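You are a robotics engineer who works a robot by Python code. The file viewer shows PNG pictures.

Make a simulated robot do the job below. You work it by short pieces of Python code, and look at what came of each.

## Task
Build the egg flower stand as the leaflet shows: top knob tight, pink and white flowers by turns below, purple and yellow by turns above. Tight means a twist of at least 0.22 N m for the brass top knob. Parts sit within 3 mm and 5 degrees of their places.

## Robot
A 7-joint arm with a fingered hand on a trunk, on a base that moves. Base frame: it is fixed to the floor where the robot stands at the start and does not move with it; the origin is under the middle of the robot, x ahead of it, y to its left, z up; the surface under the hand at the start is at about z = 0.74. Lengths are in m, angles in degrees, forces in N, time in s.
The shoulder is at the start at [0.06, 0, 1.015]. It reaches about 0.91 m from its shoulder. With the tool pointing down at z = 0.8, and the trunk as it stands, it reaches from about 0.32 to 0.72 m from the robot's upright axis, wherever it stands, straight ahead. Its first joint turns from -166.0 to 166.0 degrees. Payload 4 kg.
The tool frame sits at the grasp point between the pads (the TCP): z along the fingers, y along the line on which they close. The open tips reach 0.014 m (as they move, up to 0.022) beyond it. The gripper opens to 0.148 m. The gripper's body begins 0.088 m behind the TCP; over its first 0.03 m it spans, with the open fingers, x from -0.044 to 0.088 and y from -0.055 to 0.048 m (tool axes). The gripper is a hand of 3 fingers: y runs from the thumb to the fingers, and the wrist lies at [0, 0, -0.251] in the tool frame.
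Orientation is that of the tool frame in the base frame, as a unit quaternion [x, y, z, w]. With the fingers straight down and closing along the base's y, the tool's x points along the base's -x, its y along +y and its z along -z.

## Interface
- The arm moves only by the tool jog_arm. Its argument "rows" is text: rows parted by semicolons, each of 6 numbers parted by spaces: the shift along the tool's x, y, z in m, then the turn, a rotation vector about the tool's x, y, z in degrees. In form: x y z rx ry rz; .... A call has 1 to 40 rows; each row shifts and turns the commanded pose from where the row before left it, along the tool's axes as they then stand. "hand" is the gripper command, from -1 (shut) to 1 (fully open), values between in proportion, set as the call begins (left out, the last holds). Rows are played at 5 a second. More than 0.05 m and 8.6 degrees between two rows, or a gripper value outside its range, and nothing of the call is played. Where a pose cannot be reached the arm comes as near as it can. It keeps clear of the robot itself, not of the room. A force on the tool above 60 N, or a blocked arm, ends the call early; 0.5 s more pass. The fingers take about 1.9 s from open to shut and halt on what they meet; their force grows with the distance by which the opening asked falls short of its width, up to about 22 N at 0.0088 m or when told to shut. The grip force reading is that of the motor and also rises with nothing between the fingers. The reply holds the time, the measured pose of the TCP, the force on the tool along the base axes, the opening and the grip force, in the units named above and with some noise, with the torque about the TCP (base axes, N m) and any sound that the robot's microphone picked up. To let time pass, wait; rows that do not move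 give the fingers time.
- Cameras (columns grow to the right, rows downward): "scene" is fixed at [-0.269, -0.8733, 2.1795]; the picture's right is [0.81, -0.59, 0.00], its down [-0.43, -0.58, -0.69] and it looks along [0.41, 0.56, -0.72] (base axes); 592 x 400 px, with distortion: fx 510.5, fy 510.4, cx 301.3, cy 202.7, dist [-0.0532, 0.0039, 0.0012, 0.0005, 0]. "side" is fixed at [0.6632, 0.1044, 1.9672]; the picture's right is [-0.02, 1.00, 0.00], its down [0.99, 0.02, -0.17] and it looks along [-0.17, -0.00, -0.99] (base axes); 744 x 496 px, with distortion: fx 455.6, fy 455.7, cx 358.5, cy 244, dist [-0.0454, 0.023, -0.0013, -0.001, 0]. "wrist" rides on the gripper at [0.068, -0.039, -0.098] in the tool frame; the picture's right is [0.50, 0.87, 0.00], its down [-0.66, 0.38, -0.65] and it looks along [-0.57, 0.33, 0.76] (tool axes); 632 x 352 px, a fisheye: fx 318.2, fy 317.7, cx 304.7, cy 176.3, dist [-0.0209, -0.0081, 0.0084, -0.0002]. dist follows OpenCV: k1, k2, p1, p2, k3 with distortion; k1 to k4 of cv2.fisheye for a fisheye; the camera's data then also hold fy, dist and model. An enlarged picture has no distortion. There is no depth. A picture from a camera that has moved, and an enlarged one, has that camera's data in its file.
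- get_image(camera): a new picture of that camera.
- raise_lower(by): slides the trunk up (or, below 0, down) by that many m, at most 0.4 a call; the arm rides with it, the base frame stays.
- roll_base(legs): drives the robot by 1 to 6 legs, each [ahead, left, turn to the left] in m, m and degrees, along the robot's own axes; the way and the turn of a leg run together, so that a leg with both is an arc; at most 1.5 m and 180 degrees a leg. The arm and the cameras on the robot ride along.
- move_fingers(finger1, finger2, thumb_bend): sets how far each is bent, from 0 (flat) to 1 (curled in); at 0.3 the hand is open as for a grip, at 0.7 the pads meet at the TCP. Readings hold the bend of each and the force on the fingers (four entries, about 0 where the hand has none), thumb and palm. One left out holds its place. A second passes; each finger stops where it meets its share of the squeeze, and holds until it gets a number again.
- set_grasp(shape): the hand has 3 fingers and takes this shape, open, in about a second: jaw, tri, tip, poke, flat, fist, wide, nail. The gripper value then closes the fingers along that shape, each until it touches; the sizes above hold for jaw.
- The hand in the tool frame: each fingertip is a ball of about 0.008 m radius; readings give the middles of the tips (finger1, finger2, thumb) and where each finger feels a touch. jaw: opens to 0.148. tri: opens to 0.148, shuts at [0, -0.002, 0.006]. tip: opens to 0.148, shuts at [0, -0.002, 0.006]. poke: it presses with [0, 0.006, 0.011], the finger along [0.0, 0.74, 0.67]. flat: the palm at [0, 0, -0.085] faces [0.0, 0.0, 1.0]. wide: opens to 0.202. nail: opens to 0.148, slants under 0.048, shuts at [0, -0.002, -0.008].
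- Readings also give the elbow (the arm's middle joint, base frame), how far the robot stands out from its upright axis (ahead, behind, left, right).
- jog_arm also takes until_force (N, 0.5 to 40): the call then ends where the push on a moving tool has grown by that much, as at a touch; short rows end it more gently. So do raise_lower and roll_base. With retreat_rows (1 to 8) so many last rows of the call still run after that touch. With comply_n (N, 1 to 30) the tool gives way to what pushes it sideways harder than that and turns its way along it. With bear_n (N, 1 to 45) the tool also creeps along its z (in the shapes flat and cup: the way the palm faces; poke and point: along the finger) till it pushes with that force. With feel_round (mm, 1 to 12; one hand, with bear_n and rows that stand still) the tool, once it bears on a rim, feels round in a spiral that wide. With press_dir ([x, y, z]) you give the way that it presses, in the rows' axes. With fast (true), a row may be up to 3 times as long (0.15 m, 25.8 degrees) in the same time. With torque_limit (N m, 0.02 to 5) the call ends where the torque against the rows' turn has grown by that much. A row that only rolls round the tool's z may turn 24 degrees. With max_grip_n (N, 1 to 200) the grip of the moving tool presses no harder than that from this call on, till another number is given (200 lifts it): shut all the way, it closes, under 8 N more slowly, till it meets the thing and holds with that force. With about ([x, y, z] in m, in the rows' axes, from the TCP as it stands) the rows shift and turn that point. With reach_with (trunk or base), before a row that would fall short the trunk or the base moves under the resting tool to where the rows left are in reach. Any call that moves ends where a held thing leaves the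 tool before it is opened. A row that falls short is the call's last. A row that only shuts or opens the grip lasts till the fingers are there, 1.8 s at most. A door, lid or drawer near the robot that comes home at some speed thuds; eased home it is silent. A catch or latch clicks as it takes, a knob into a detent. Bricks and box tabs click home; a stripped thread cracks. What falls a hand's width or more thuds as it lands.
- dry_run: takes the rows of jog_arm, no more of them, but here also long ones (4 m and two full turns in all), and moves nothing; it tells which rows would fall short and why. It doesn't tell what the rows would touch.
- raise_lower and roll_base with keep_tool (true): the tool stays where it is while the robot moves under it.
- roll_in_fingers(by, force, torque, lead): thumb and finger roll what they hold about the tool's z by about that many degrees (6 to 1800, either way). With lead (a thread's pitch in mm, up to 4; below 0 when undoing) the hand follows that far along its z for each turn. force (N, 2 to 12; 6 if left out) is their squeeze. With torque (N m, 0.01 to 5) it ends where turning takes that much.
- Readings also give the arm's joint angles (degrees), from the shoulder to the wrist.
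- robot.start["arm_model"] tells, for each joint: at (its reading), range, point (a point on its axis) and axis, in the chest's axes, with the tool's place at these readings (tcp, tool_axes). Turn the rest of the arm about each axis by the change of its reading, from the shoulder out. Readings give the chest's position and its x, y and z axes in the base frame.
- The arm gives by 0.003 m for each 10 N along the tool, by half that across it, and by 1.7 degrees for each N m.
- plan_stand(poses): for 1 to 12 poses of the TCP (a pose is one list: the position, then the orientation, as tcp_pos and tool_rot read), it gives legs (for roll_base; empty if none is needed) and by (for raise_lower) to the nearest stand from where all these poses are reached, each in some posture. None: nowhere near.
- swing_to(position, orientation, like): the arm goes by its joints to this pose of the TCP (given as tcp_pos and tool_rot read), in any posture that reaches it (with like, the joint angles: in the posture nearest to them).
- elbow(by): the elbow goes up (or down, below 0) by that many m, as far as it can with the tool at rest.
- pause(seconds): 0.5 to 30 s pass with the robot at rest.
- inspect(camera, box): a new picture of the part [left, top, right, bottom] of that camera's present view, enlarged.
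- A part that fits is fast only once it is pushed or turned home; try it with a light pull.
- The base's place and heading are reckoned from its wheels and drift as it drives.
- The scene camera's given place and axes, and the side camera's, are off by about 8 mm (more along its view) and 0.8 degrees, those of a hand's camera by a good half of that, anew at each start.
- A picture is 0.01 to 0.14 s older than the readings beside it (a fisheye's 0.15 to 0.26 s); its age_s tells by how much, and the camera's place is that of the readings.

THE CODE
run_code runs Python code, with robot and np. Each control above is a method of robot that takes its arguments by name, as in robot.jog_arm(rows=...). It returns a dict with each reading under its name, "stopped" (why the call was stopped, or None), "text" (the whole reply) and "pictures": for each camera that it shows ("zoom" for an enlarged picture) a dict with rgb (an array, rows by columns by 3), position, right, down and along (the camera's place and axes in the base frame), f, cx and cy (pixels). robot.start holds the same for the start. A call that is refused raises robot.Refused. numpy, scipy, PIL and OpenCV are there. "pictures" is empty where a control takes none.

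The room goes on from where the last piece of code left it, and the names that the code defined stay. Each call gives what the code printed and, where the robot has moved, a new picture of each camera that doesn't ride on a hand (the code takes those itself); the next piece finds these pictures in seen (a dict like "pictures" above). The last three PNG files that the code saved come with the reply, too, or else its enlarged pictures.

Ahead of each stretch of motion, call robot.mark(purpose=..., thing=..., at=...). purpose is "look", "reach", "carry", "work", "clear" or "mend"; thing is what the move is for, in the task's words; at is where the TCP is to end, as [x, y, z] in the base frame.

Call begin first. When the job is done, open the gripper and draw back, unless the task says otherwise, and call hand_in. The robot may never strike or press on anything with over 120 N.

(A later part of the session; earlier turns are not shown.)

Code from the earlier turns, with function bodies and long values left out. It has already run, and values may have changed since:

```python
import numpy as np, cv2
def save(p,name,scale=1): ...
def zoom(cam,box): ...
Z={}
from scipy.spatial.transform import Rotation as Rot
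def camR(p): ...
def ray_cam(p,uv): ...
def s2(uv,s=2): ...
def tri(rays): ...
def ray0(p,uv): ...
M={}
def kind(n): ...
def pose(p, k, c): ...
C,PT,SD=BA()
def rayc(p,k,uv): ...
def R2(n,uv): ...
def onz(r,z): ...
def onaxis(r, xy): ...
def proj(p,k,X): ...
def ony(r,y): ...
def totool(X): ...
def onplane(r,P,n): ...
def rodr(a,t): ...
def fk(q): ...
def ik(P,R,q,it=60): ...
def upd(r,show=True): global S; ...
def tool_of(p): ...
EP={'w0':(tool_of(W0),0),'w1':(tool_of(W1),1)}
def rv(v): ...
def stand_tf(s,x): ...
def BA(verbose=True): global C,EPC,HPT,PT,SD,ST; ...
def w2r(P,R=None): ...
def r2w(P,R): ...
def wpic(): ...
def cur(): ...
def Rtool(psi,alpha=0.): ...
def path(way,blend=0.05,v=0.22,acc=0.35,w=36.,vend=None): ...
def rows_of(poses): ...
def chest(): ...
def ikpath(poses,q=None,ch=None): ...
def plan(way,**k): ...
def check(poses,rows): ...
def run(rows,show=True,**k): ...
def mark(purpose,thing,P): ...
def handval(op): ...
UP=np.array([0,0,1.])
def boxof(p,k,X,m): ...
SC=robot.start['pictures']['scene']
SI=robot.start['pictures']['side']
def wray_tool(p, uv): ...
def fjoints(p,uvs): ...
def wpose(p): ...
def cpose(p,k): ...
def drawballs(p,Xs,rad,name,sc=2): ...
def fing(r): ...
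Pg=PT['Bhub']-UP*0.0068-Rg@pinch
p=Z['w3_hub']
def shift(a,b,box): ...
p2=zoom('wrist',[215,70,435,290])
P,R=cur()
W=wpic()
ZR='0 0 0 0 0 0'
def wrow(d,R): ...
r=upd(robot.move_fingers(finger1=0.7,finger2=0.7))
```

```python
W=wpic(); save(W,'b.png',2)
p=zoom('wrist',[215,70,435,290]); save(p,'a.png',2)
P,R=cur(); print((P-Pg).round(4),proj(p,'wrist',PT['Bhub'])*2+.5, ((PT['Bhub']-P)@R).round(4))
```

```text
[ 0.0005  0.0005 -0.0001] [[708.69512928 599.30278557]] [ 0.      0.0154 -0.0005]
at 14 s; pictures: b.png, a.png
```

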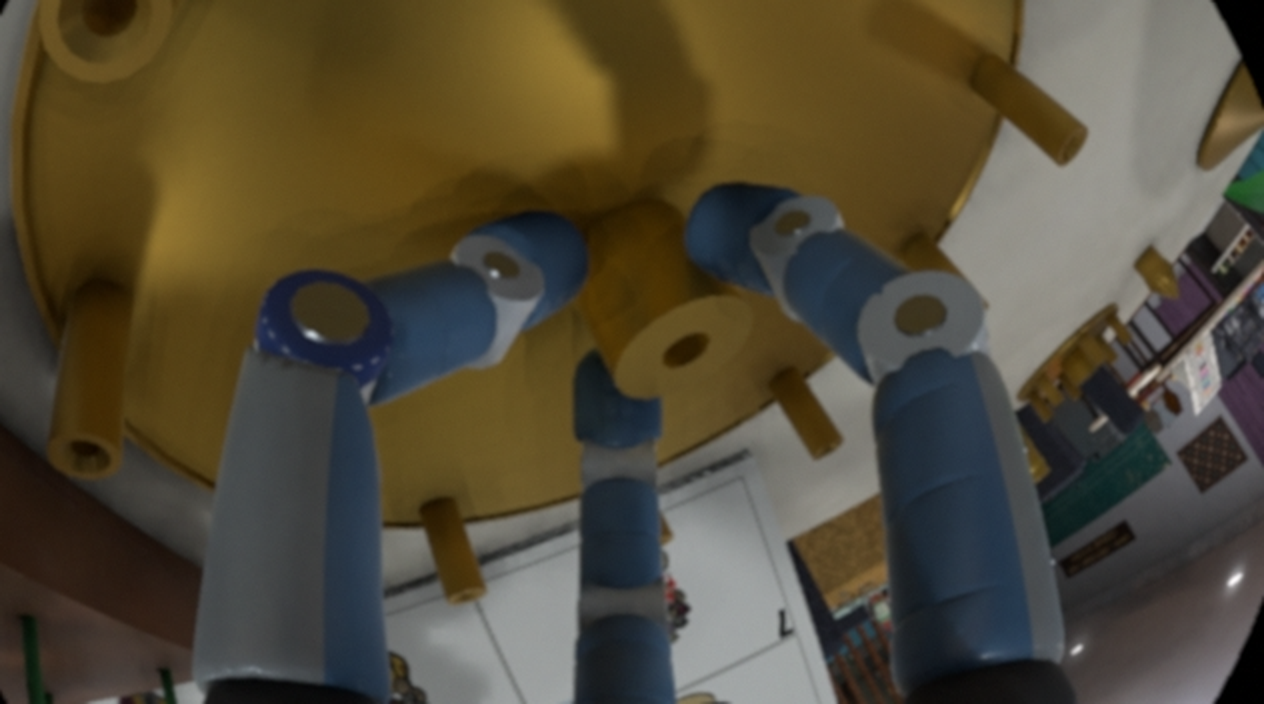

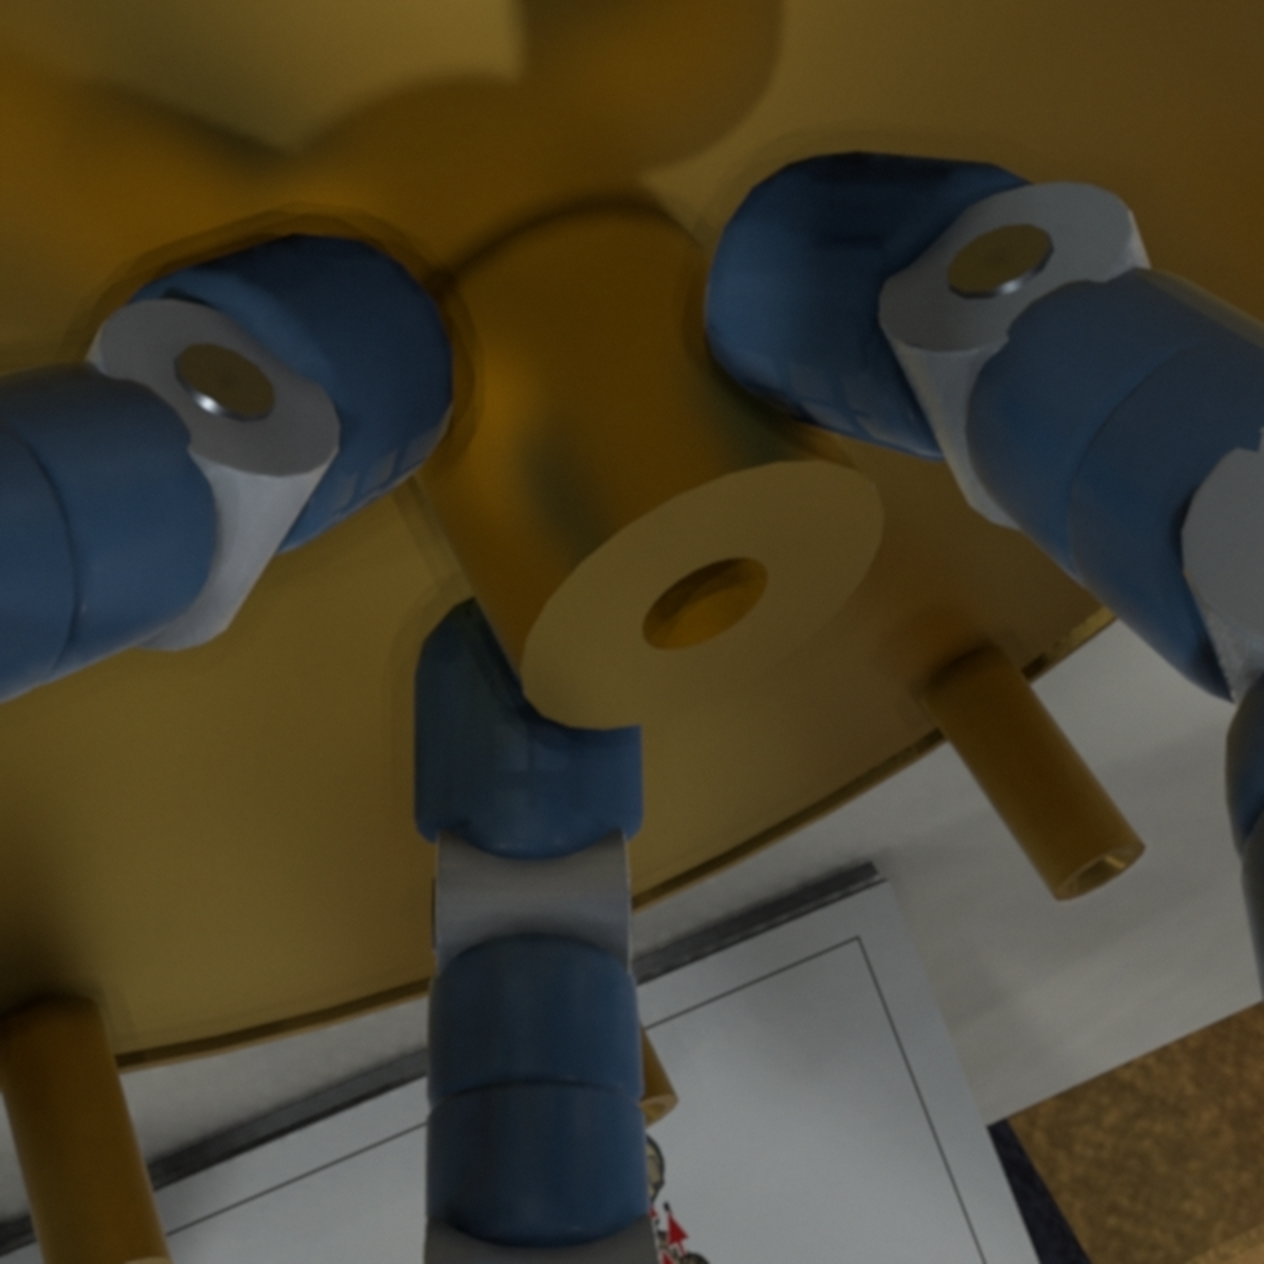

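```python
r=upd(robot.move_fingers(thumb_bend=0.69)); fing(r)
W=wpic(); save(W,'a.png',2); P,R=cur(); PgA,RgA=P,R
```

```text
t 14.6 stop None tcp [0.4512, 0.033, 0.7667] [0.364, 0.903, 0.21, 0.087] F [-1.5, -2.3, 1.6] T [-0.02, -0.05, 0.02] open 0.0145 grip 9.2 q [68.5, 49.1, -5.7, 123.5, 54.8, 33.8, -171.9]
bend [0.6, 0.6, 0.7] forces [5.3, 6.5, 0.1, 0.0, 6.3, 0.0] tips [[0.0211, 0.0114, 0.0109], [-0.02, 0.0116, 0.0111], [-0.0002, -0.0096, 0.0071]] {'touch': [[0.0152, 0.0116, 0.0116], [-0.0157, 0.0107, 0.0106], [0.0012, -0.0052, 0.0098]]}
at 15 s; pictures: scene, side, a.png
```

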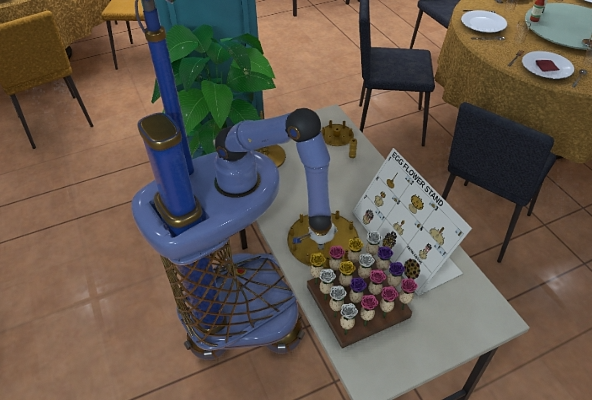

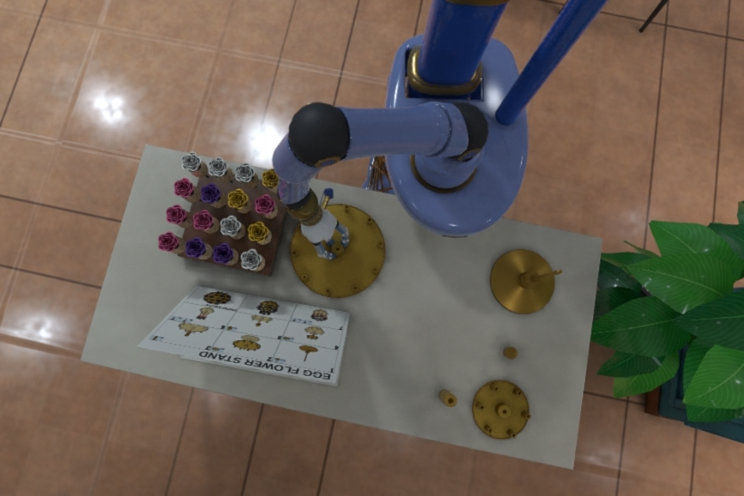

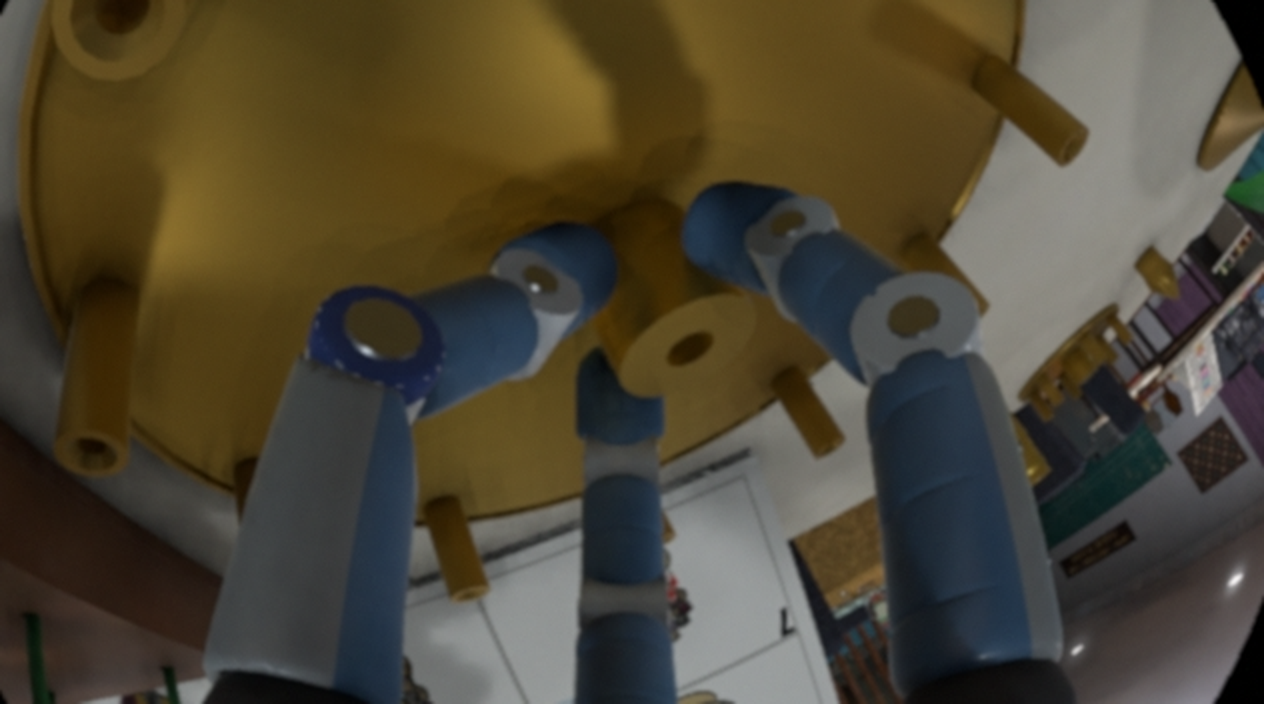

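```python
mark('carry','large tray',np.r_[PT['rod'][:2],1.03])
P,R=cur()
r=run([wrow([0,0,d],R) for d in (0.002,0.004,0.005,0.004)]+[ZR]*3); fing(r); print(r.get('mean force'))
W=wpic(); save(W,'a.png',2)
p=zoom('scene',[275,195,374,270]); save(p,'b.png',2); pS=p
```

```text
t 16.5 stop None tcp [0.4508, 0.033, 0.7857] [0.364, 0.903, 0.211, 0.086] F [-1.4, 1.0, 3.7] T [0.07, -0.04, 0.03] open 0.0166 grip 3.8 q [72.9, 45.7, -0.9, 124.5, 47.3, 32.7, -165.0]
bend [0.62, 0.63, 0.69] forces [4.1, 3.5, 0.0, 0.0, 0.0, 0.1] tips [[0.0183, 0.0087, 0.0095], [-0.015, 0.0088, 0.0088], [-0.0002, -0.0176, 0.0098]] {'touch': [[0.0157, 0.0107, 0.0182], [-0.0147, 0.0092, 0.0166], None]}
[-0.61, 0.21, 2.14]
at 16 s; pictures: scene, side, a.png, b.png
```

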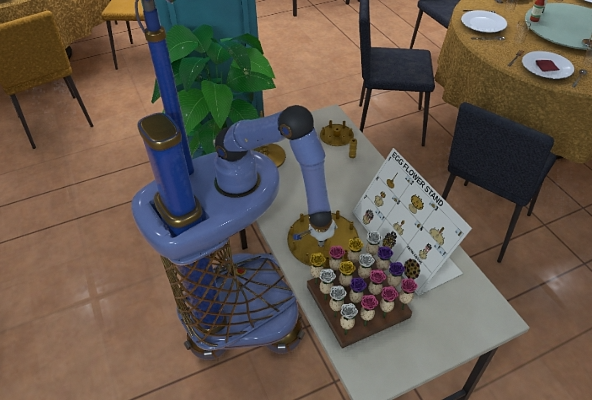

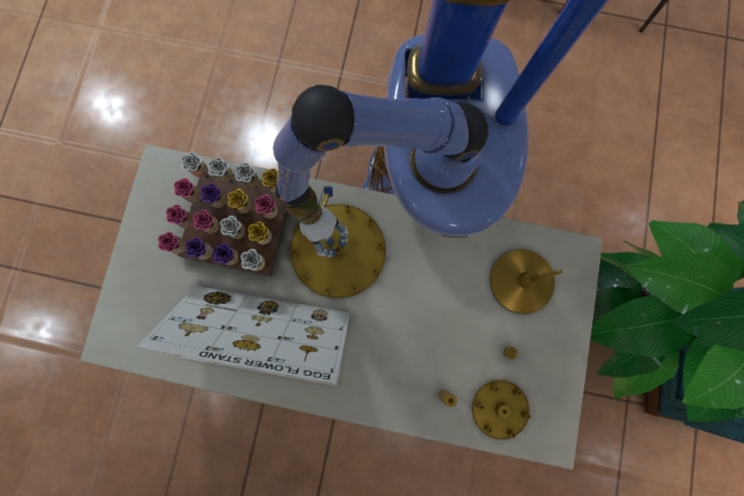

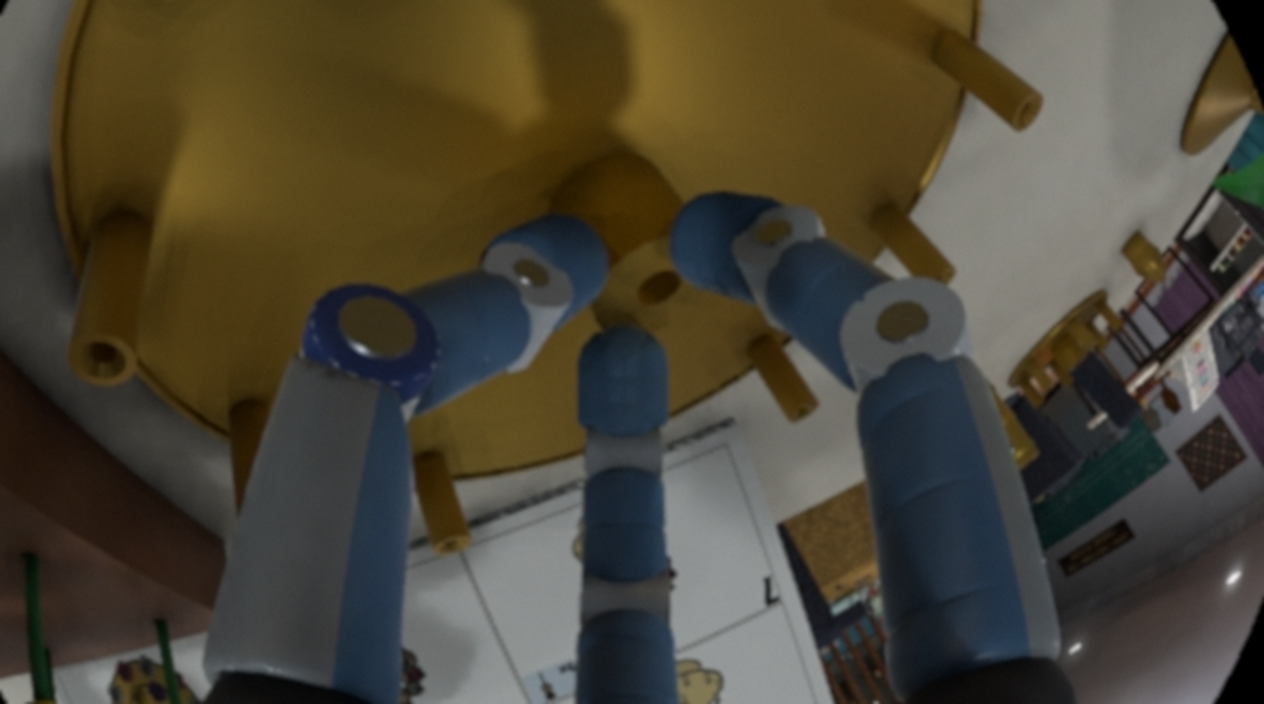

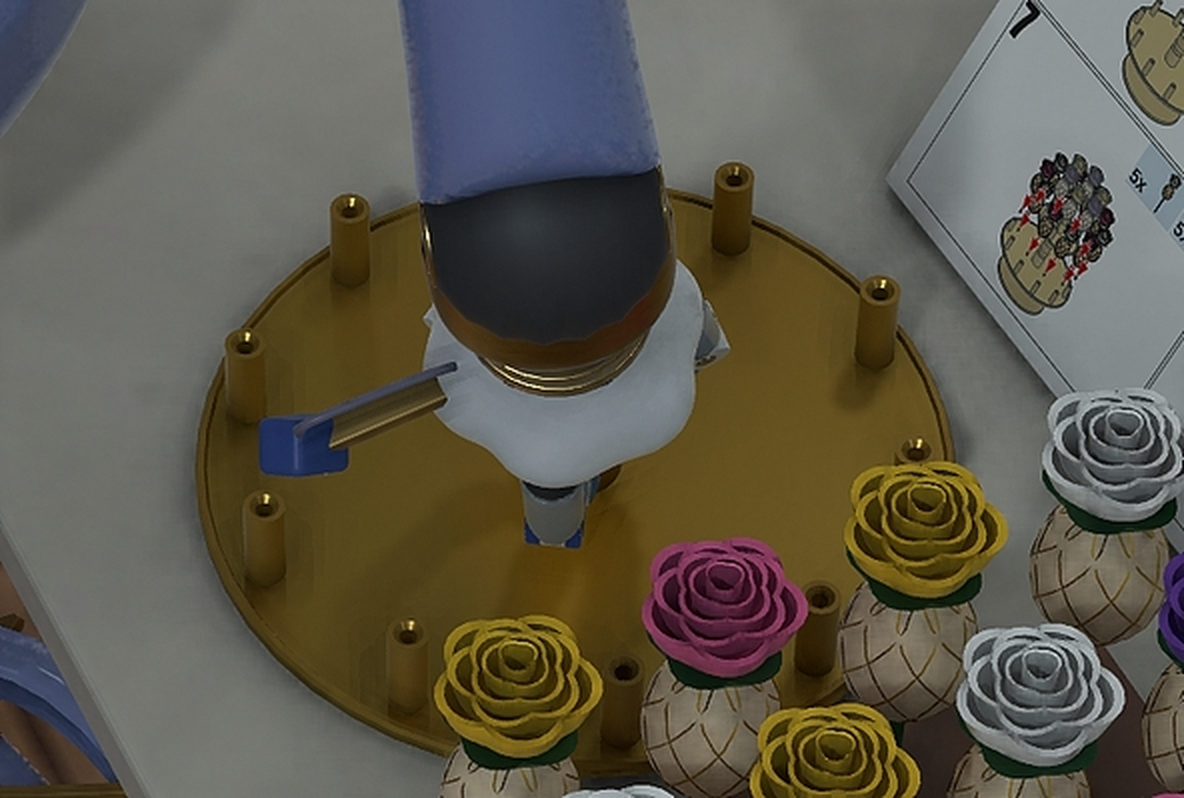

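```python
hub=onz(rayc(W,'wrist',s2((659,287))),PT['Bhub'][2]); print(hub-PT['Bhub'])
for k,uv in {'B0':(408,631),'B1':(264,503),'B2':(245,341),'B3':(349,205),'B5':(735,174),'B6':(880,288),'B8':(821,594)}.items():
    print(k,(onz(rayc(pS,'scene',s2(uv)),PT[k][2])-PT[k]).round(4))
```

```text
[-0.00041561  0.00121439  0.        ]
B0 [0.     0.0027 0.    ]
B1 [0.0018 0.0035 0.    ]
B2 [ 0.0026  0.0028 -0.    ]
B3 [0.0035 0.0022 0.    ]
B5 [ 0.0024 -0.0007 -0.    ]
B6 [ 0.0009 -0.0006  0.    ]
B8 [-0.0005  0.0006  0.    ]
at 16 s; pictures: none, as the robot has not moved
```

```python
hub=PT['Bhub']+[0.0005,0.0013,0]
Rg=Rtool(46,0); Pg=hub-UP*0.009
P,R=cur()
mark('mend','large tray',Pg)
poses,rows=plan([(hub+UP*0.024,Rtool(46,6)),(hub+UP*0.010,Rg),(Pg,Rg)],blend=0.008,v=0.06,w=25)
check(poses,rows)
r=run(rows+[ZR],hand=handval(0.052)); fing(r)
P,R=cur(); print('err',(P-Pg).round(4),np.degrees(Rot.from_matrix(R@Rg.T).as_rotvec()).round(2))
W=wpic(); save(W,'a.png',2); p=zoom('wrist',[215,70,435,290]); save(p,'b.png',2); print(proj(p,'wrist',hub)*2+.5)
```

```text
8 rows; ik err 0.0001 end q [ 55.  42.   2. 134. -20.   4. -80.] margin [ 64.  67. 115.  13. 144.  91.  49.]
every row is in reach
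fingertips at the last pose, as now bent (base frame): [[0.455, 0.064, 0.753], [0.479, 0.041, 0.754], [0.45, 0.033, 0.753]]
t 18.8 stop None tcp [0.4606, 0.046, 0.7624] [0.375, 0.927, 0.0, -0.001] F [0.4, -0.5, 0.1] T [0.01, 0.05, -0.01] open 0.0532 grip 0.1 q [48.7, 43.3, -4.6, 133.3, 40.2, 4.7, -138.3]
bend [0.56, 0.56, 0.56] forces [0.0, 0.0, 0.1, 0.0, 0.1, 0.1] tips [[0.0295, 0.0164, 0.007], [-0.0293, 0.017, 0.005], [0.0006, -0.0347, 0.006]] {}
err [-0.0005  0.0005 -0.0031] [-0.04  0.26 -0.12]
[[541.08820929 629.23302819]]
at 19 s; pictures: scene, side, a.png, b.png
```

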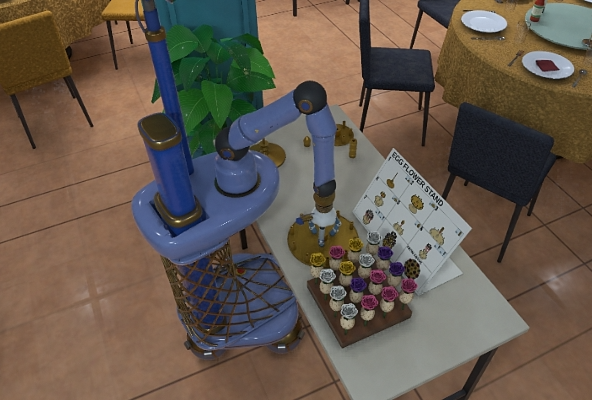

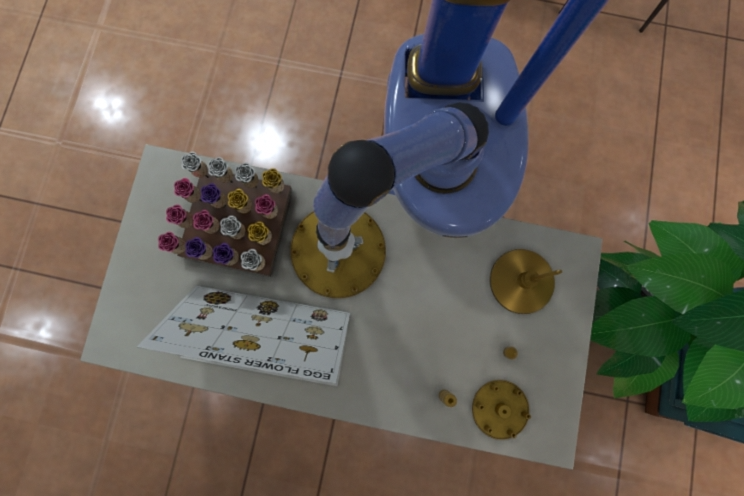

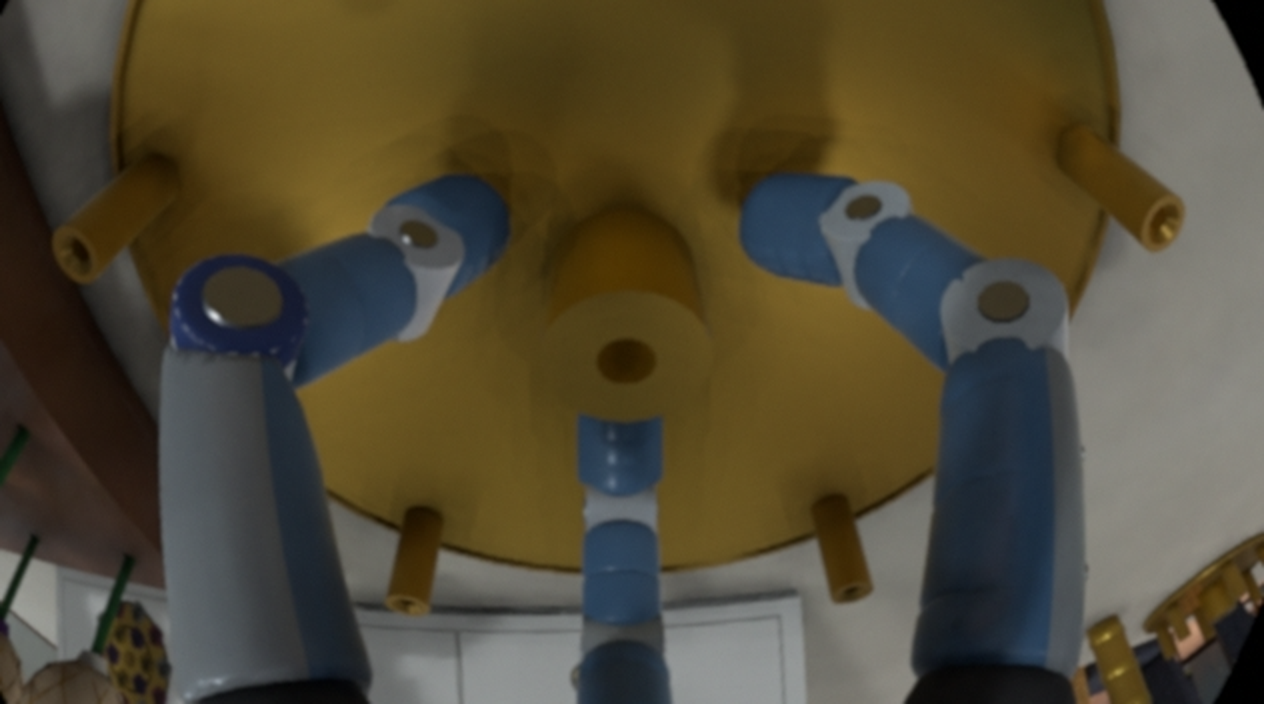

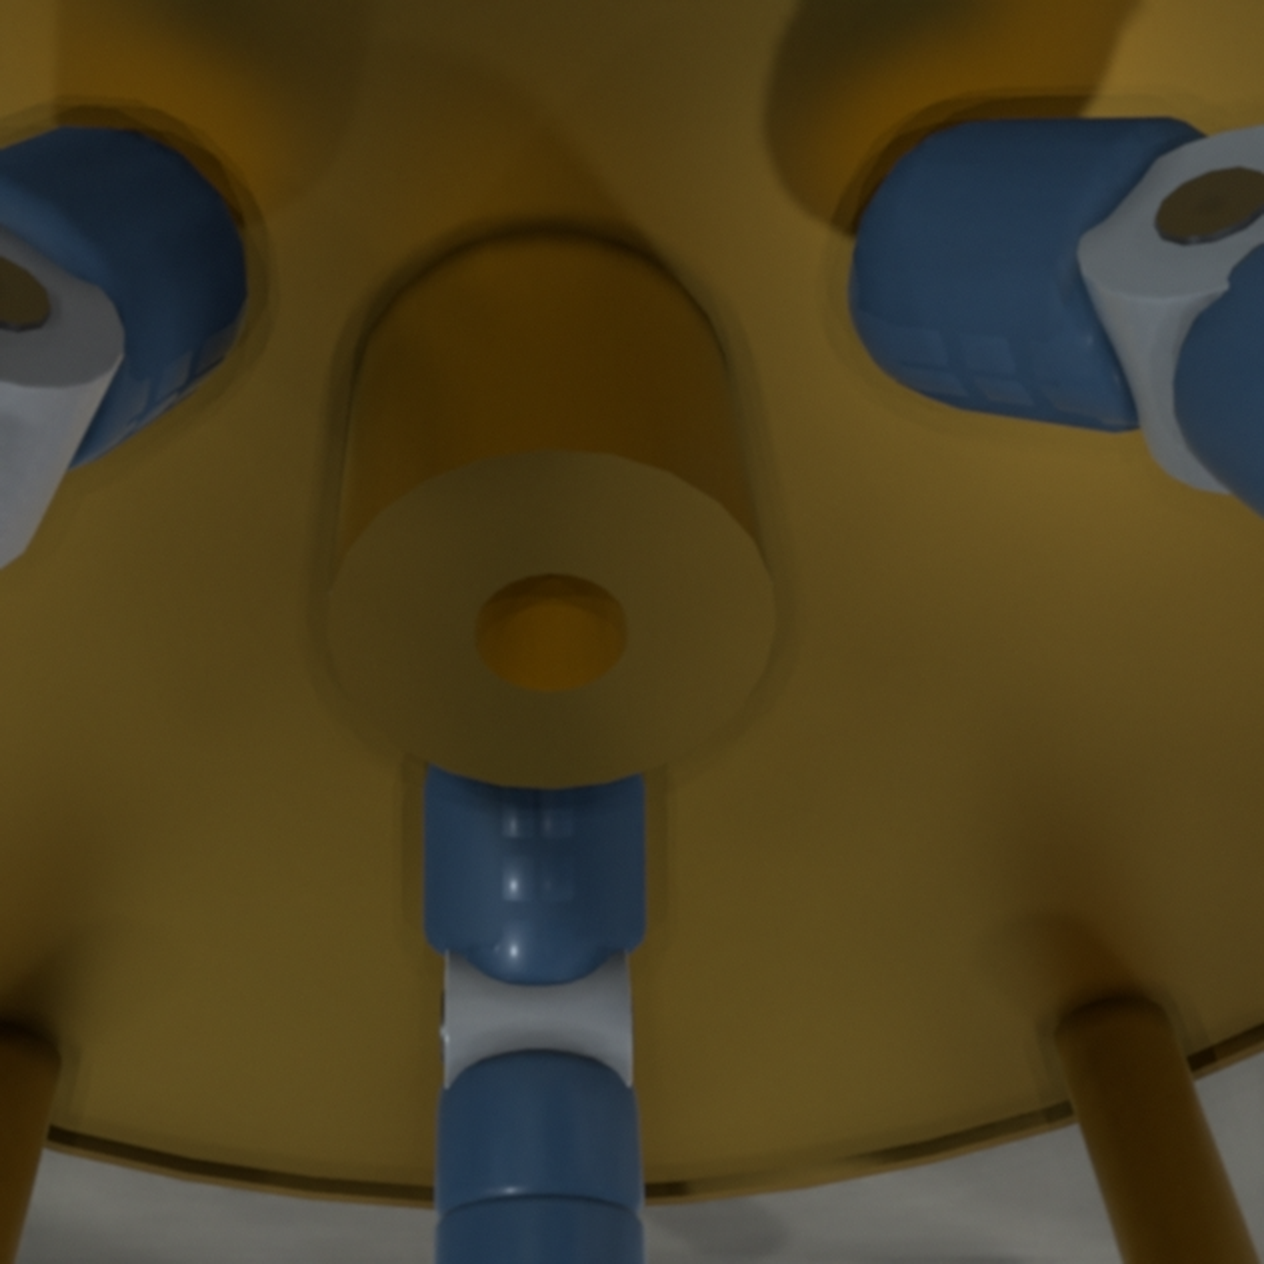

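```python
hub=onz(rayc(p,'wrist',s2((551,632))),PT['Bhub'][2]); print(hub-P)
d=hub-UP*0.0098-P
r=run([wrow(d,R)]+[ZR]*6,hand=-1); fing(r); print(r.get('mean force'))
W=wpic(); save(W,'a.png',2)
```

```text
[9.72418331e-04 8.96974829e-05 1.20714508e-02]
t 20.4 stop None tcp [0.4621, 0.043, 0.7637] [0.375, 0.927, -0.001, -0.002] F [-1.7, -1.1, -0.7] T [-0.03, 0.03, -0.01] open 0.0269 grip 22.2 q [48.2, 43.1, -5.1, 133.2, 40.1, 5.1, -138.1]
bend [0.64, 0.64, 0.63] forces [16.5, 15.2, 0.1, 0.1, 17.4, 0.0] tips [[0.0164, 0.0097, 0.0058], [-0.0182, 0.0101, 0.0056], [0.0001, -0.0196, 0.0059]] {'touch': [[0.0127, 0.0071, 0.0043], [-0.0132, 0.0086, 0.0041], [0.0012, -0.0152, 0.005]]}
[-0.14, -0.34, 0.2]
at 20 s; pictures: scene, side, a.png
```

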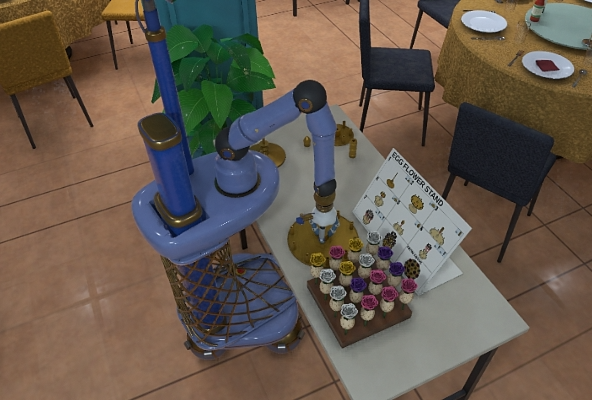

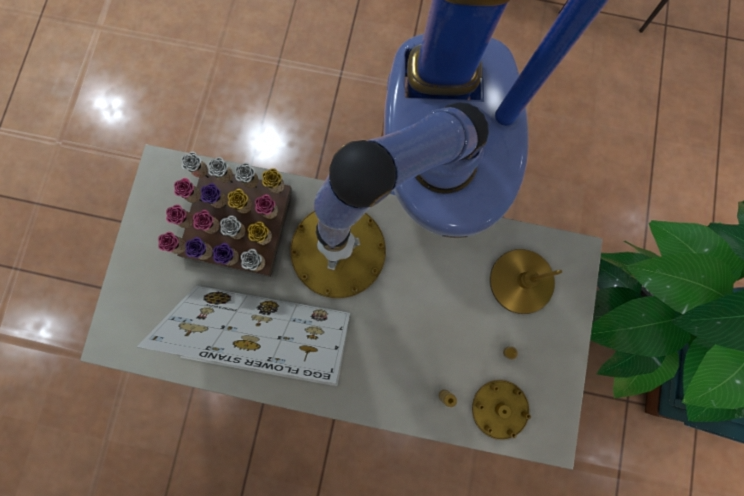

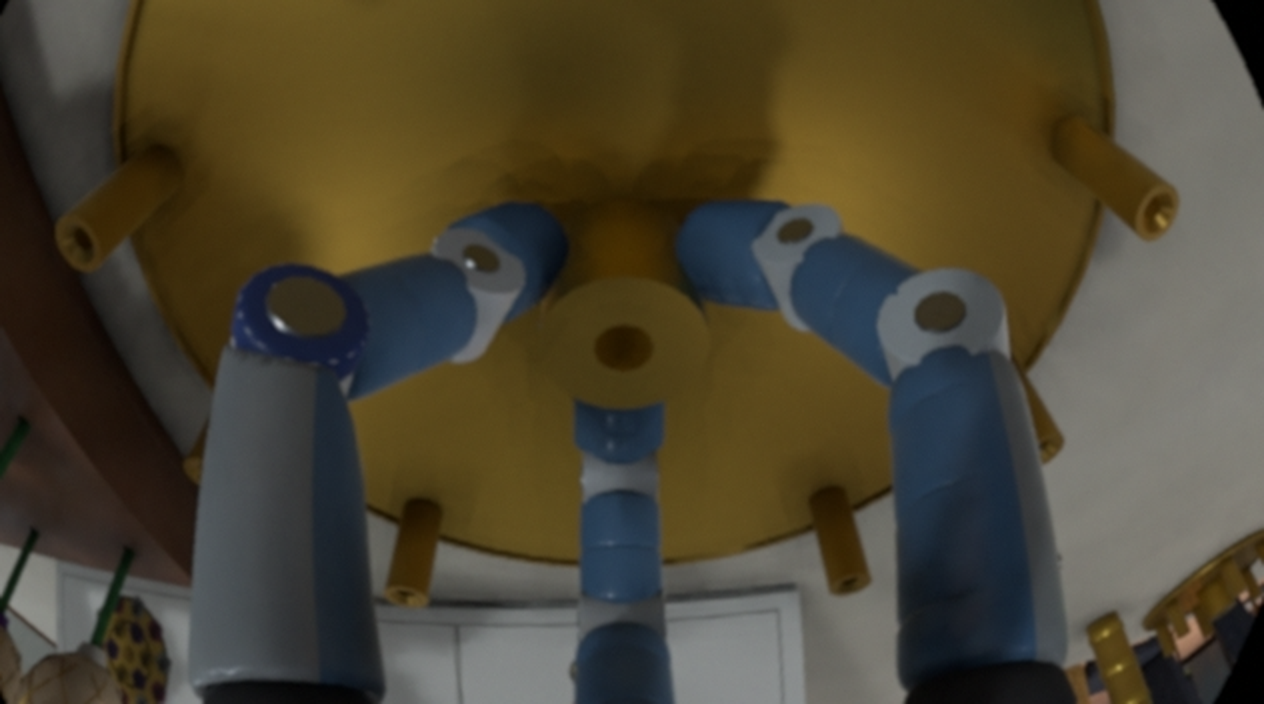

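```python
mark('carry','large tray',np.r_[PT['rod'][:2],1.02])
P,R=cur(); Wg=W
r=run([wrow([0,0,d],R) for d in (0.003,0.007,0.011,0.011,0.008)]+[ZR]*3); fing(r); print(r.get('mean force'))
W=wpic(); save(W,'a.png',2)
p=zoom('scene',[275,190,374,265]); save(p,'b.png',2); pS=p
```

```text
t 22.1 stop None tcp [0.4629, 0.0446, 0.8077] [0.375, 0.927, 0.0, -0.001] F [0.0, -0.3, -7.3] T [-0.01, -0.01, -0.03] open 0.0262 grip 22.1 q [40.9, 35.7, -13.0, 135.2, 37.1, 12.3, -134.2]
bend [0.64, 0.64, 0.63] forces [20.2, 16.6, 0.2, 0.0, 19.2, 0.0] tips [[0.0181, 0.0096, 0.0049], [-0.0182, 0.0101, 0.0056], [0.0002, -0.0184, 0.0051]] {'touch': [[0.0138, 0.0081, 0.0053], [-0.0125, 0.0089, 0.0046], [0.0009, -0.0147, 0.0051]]}
[0.46, 0.24, -7.05]
at 22 s; pictures: scene, side, a.png, b.png
```

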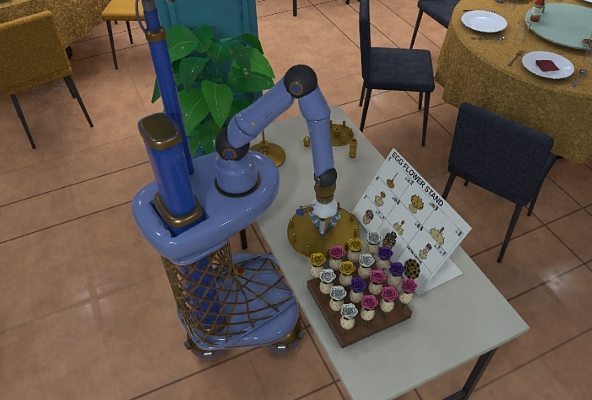

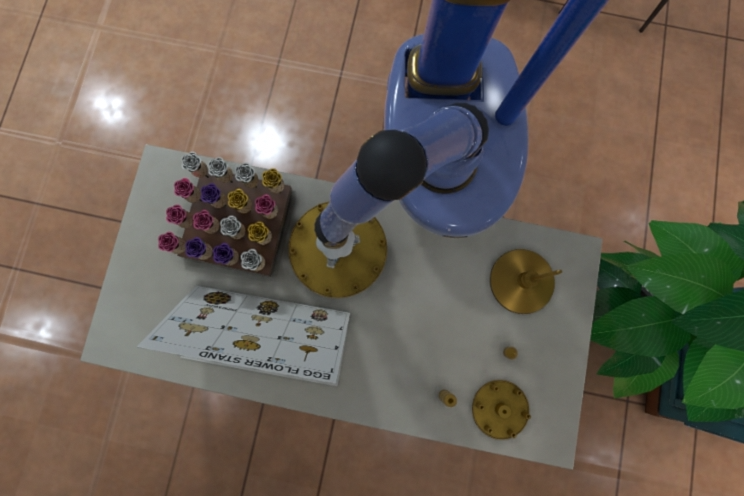

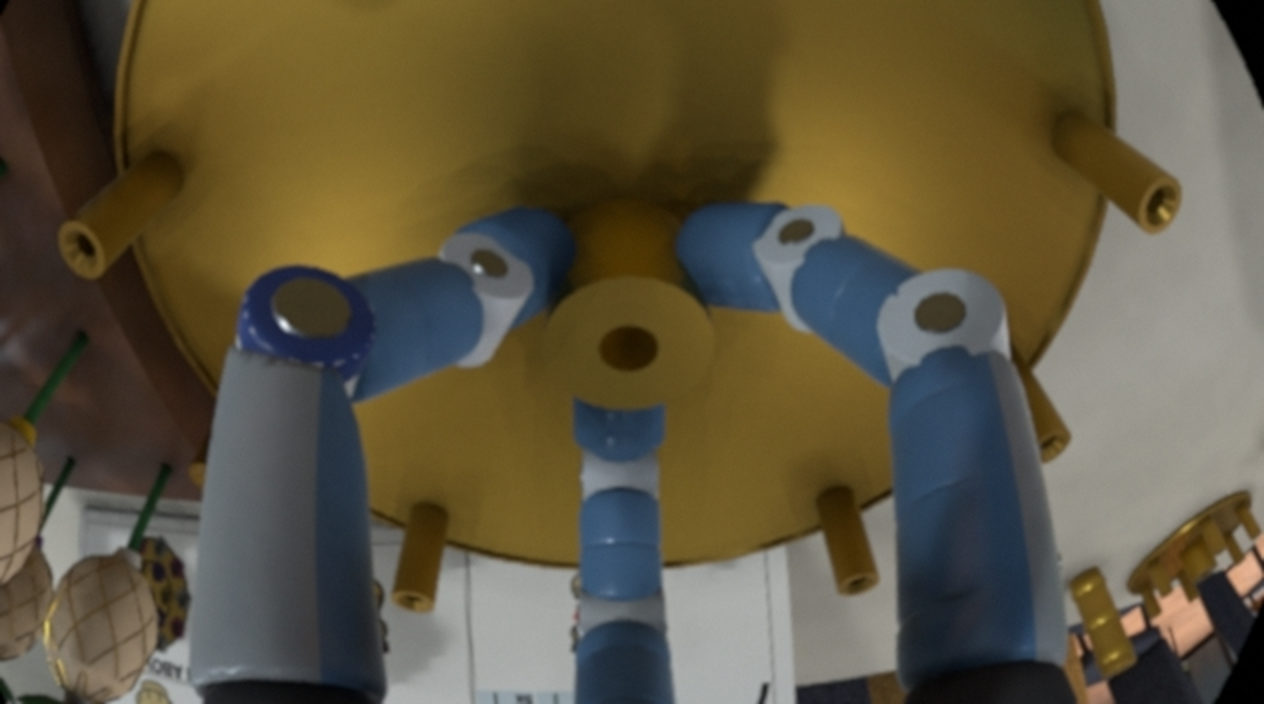

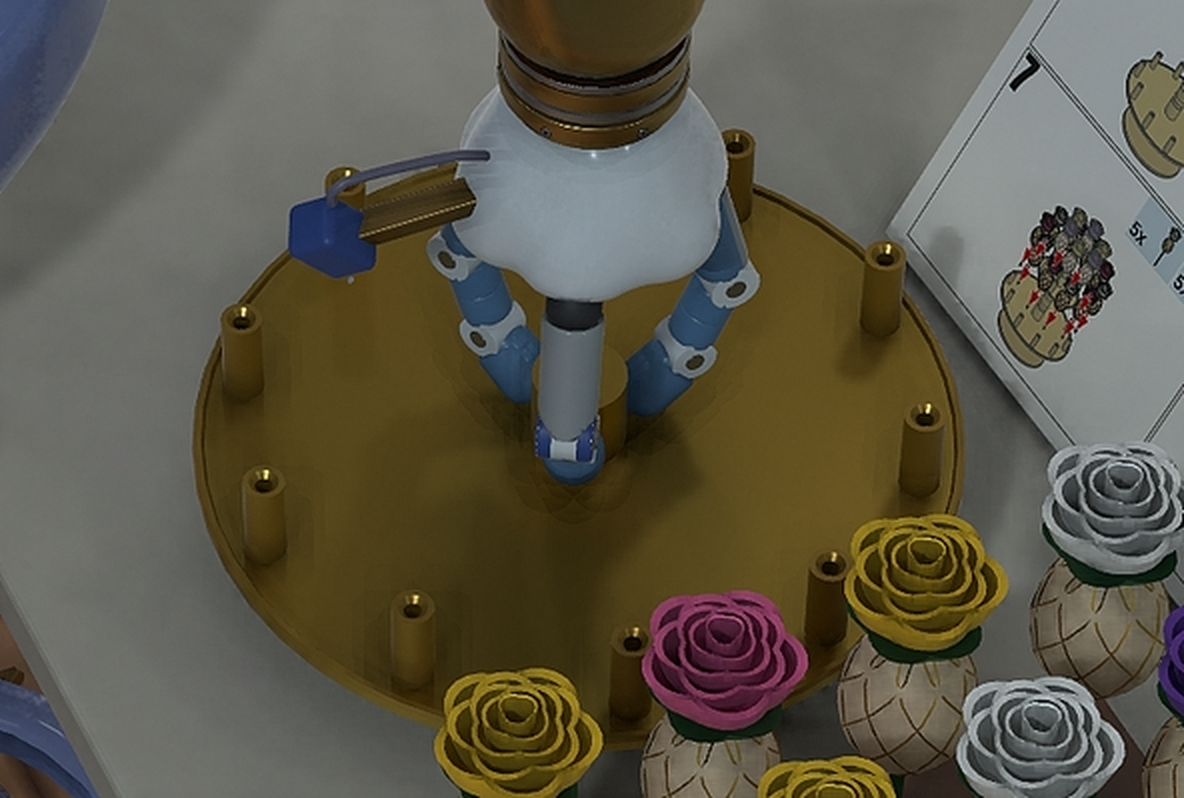

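```python
rod=PT['rod'].copy(); print(rod)
Rp=Rtool(110,0); Pp=rod+UP*0.042
poses,rows=plan([(np.array([0.475,0.062,0.95]),Rtool(50)),(np.array([0.545,0.20,1.045]),Rtool(70)),(np.array([0.555,0.46,1.045]),Rtool(102)),(Pp,Rp)],blend=0.08,v=0.2,acc=0.25)
def platform_pts(n=80):
    c,A=chest(); t=np.linspace(0,6.283,n); return np.c_[c[0]-0.025+0.268*np.cos(t),c[1]+0.038+0.18*np.sin(t)],c[2]-0.158
pp,zt=platform_pts()
print([(round(np.linalg.norm(pp-P[:2],axis=1).min()-0.129,3),round(P[2]-0.024-zt,3)) for P,R in poses])
check(poses,rows)
```

```text
[0.53775329 0.54958436 0.98006903]
[(np.float64(0.051), np.float64(-0.173)), (np.float64(0.051), np.float64(-0.167)), (np.float64(0.05), np.float64(-0.151)), (np.float64(0.049), np.float64(-0.126)), (np.float64(0.047), np.float64(-0.093)), (np.float64(0.042), np.float64(-0.056)), (np.float64(0.033), np.float64(-0.024)), (np.float64(0.021), np.float64(0.003)), (np.float64(0.011), np.float64(0.023)), (np.float64(0.0), np.float64(0.042)), (np.float64(-0.011), np.float64(0.055)), (np.float64(-0.022), np.float64(0.063)), (np.float64(-0.031), np.float64(0.066)), (np.float64(-0.036), np.float64(0.066)), (np.float64(-0.034), np.float64(0.066)), (np.float64(-0.026), np.float64(0.066)), (np.float64(-0.013), np.float64(0.064)), (np.float64(0.001), np.float64(0.06)), (np.float64(0.015), np.float64(0.056)), (np.float64(0.026), np.float64(0.051)), (np.float64(0.034), np.float64(0.047)), (np.float64(0.04), np.float64(0.044)), (np.float64(0.042), np.float64(0.043))]
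22 rows; ik err 0.0001 end q [-38.   8.   7. 120.  -1.  52. -65.] margin [103.  75. 134.  10. 152.  60.  67.]
every row is in reach
fingertips at the last pose, as now bent (base frame): [[0.513, 0.551, 1.016], [0.547, 0.564, 1.016], [0.54, 0.53, 1.016]]
at 22 s; pictures: scene, side
```

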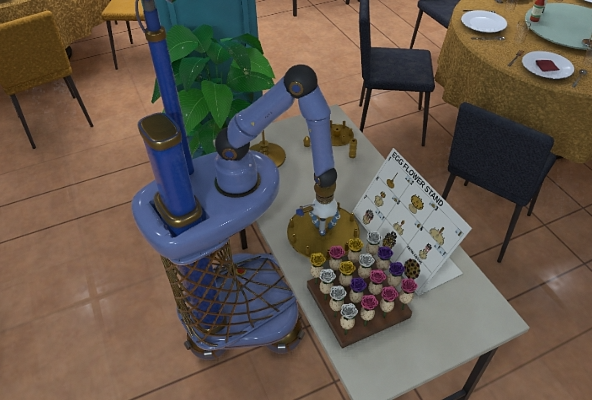

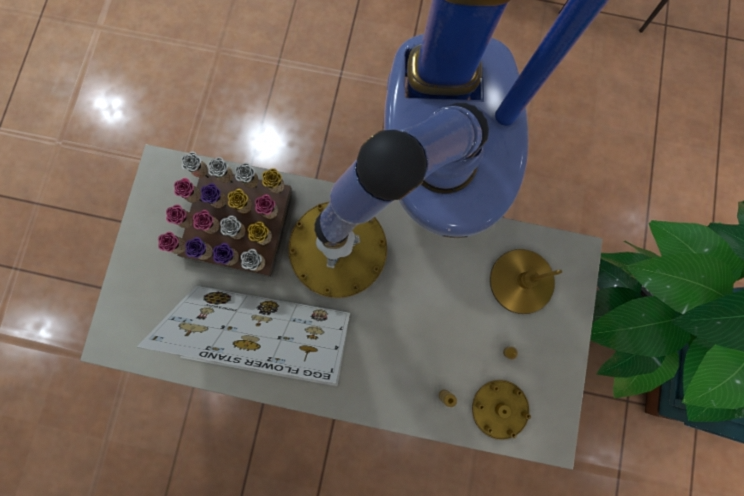

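```python
poses,rows=plan([(np.array([0.48,0.055,0.98]),Rtool(50)),(np.array([0.58,0.20,1.055]),Rtool(70)),(np.array([0.585,0.44,1.05]),Rtool(100)),(Pp,Rp)],blend=0.08,v=0.2,acc=0.25)
print(min(max(np.linalg.norm(pp-P[:2],axis=1).min()-0.129,P[2]-0.024-zt) for P,R in poses))
mark('carry','large tray',Pp)
r=run(rows+[ZR]*2); fing(r); print(r.get('mean force'),r['chest position'])
P,R=cur(); print('err',(P-Pp).round(4),np.degrees(Rot.from_matrix(R@Rp.T).as_rotvec()).round(2))
W=wpic(); save(W,'a.png',2)
ring=lambda c,r_,n=12:[np.asarray(c)+r_*np.array([np.cos(a),np.sin(a),0]) for a in np.linspace(0,6.283,n,endpoint=False)]
Z['sc_t4']=p=zoom('scene',boxof(SC,'scene',ring(P+UP*0.01,0.13),6)); save(p,'b.png',2)
Z['side_t4']=p=zoom('side',boxof(SI,'side',ring(P+UP*0.01,0.13),3)); save(p,'c.png',2)
```

```text
0.0328695980978822
t 27.4 stop None tcp [0.5338, 0.549, 1.02] [-0.177, 0.984, 0.0, 0.001] F [-0.6, -1.5, -7.4] T [-0.01, 0.01, 0.0] open 0.0259 grip 21.7 q [-35.4, 8.4, 9.7, 120.2, -2.0, 51.4, -64.2]
bend [0.63, 0.64, 0.63] forces [21.3, 16.6, 0.1, 0.1, 18.7, 0.0] tips [[0.0176, 0.0095, 0.0051], [-0.0169, 0.0095, 0.0048], [0.0002, -0.0184, 0.0051]] {'touch': [[0.0144, 0.0075, 0.0059], [-0.0131, 0.0091, 0.005], [0.0011, -0.0146, 0.005]]}
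[0.02, -0.19, -7.83] [0.2157, 0.297, 1.115]
err [-0.0001  0.0016 -0.0007] [-0.04 -0.14  0.1 ]
at 27 s; pictures: scene, side, a.png, b.png, c.png
```

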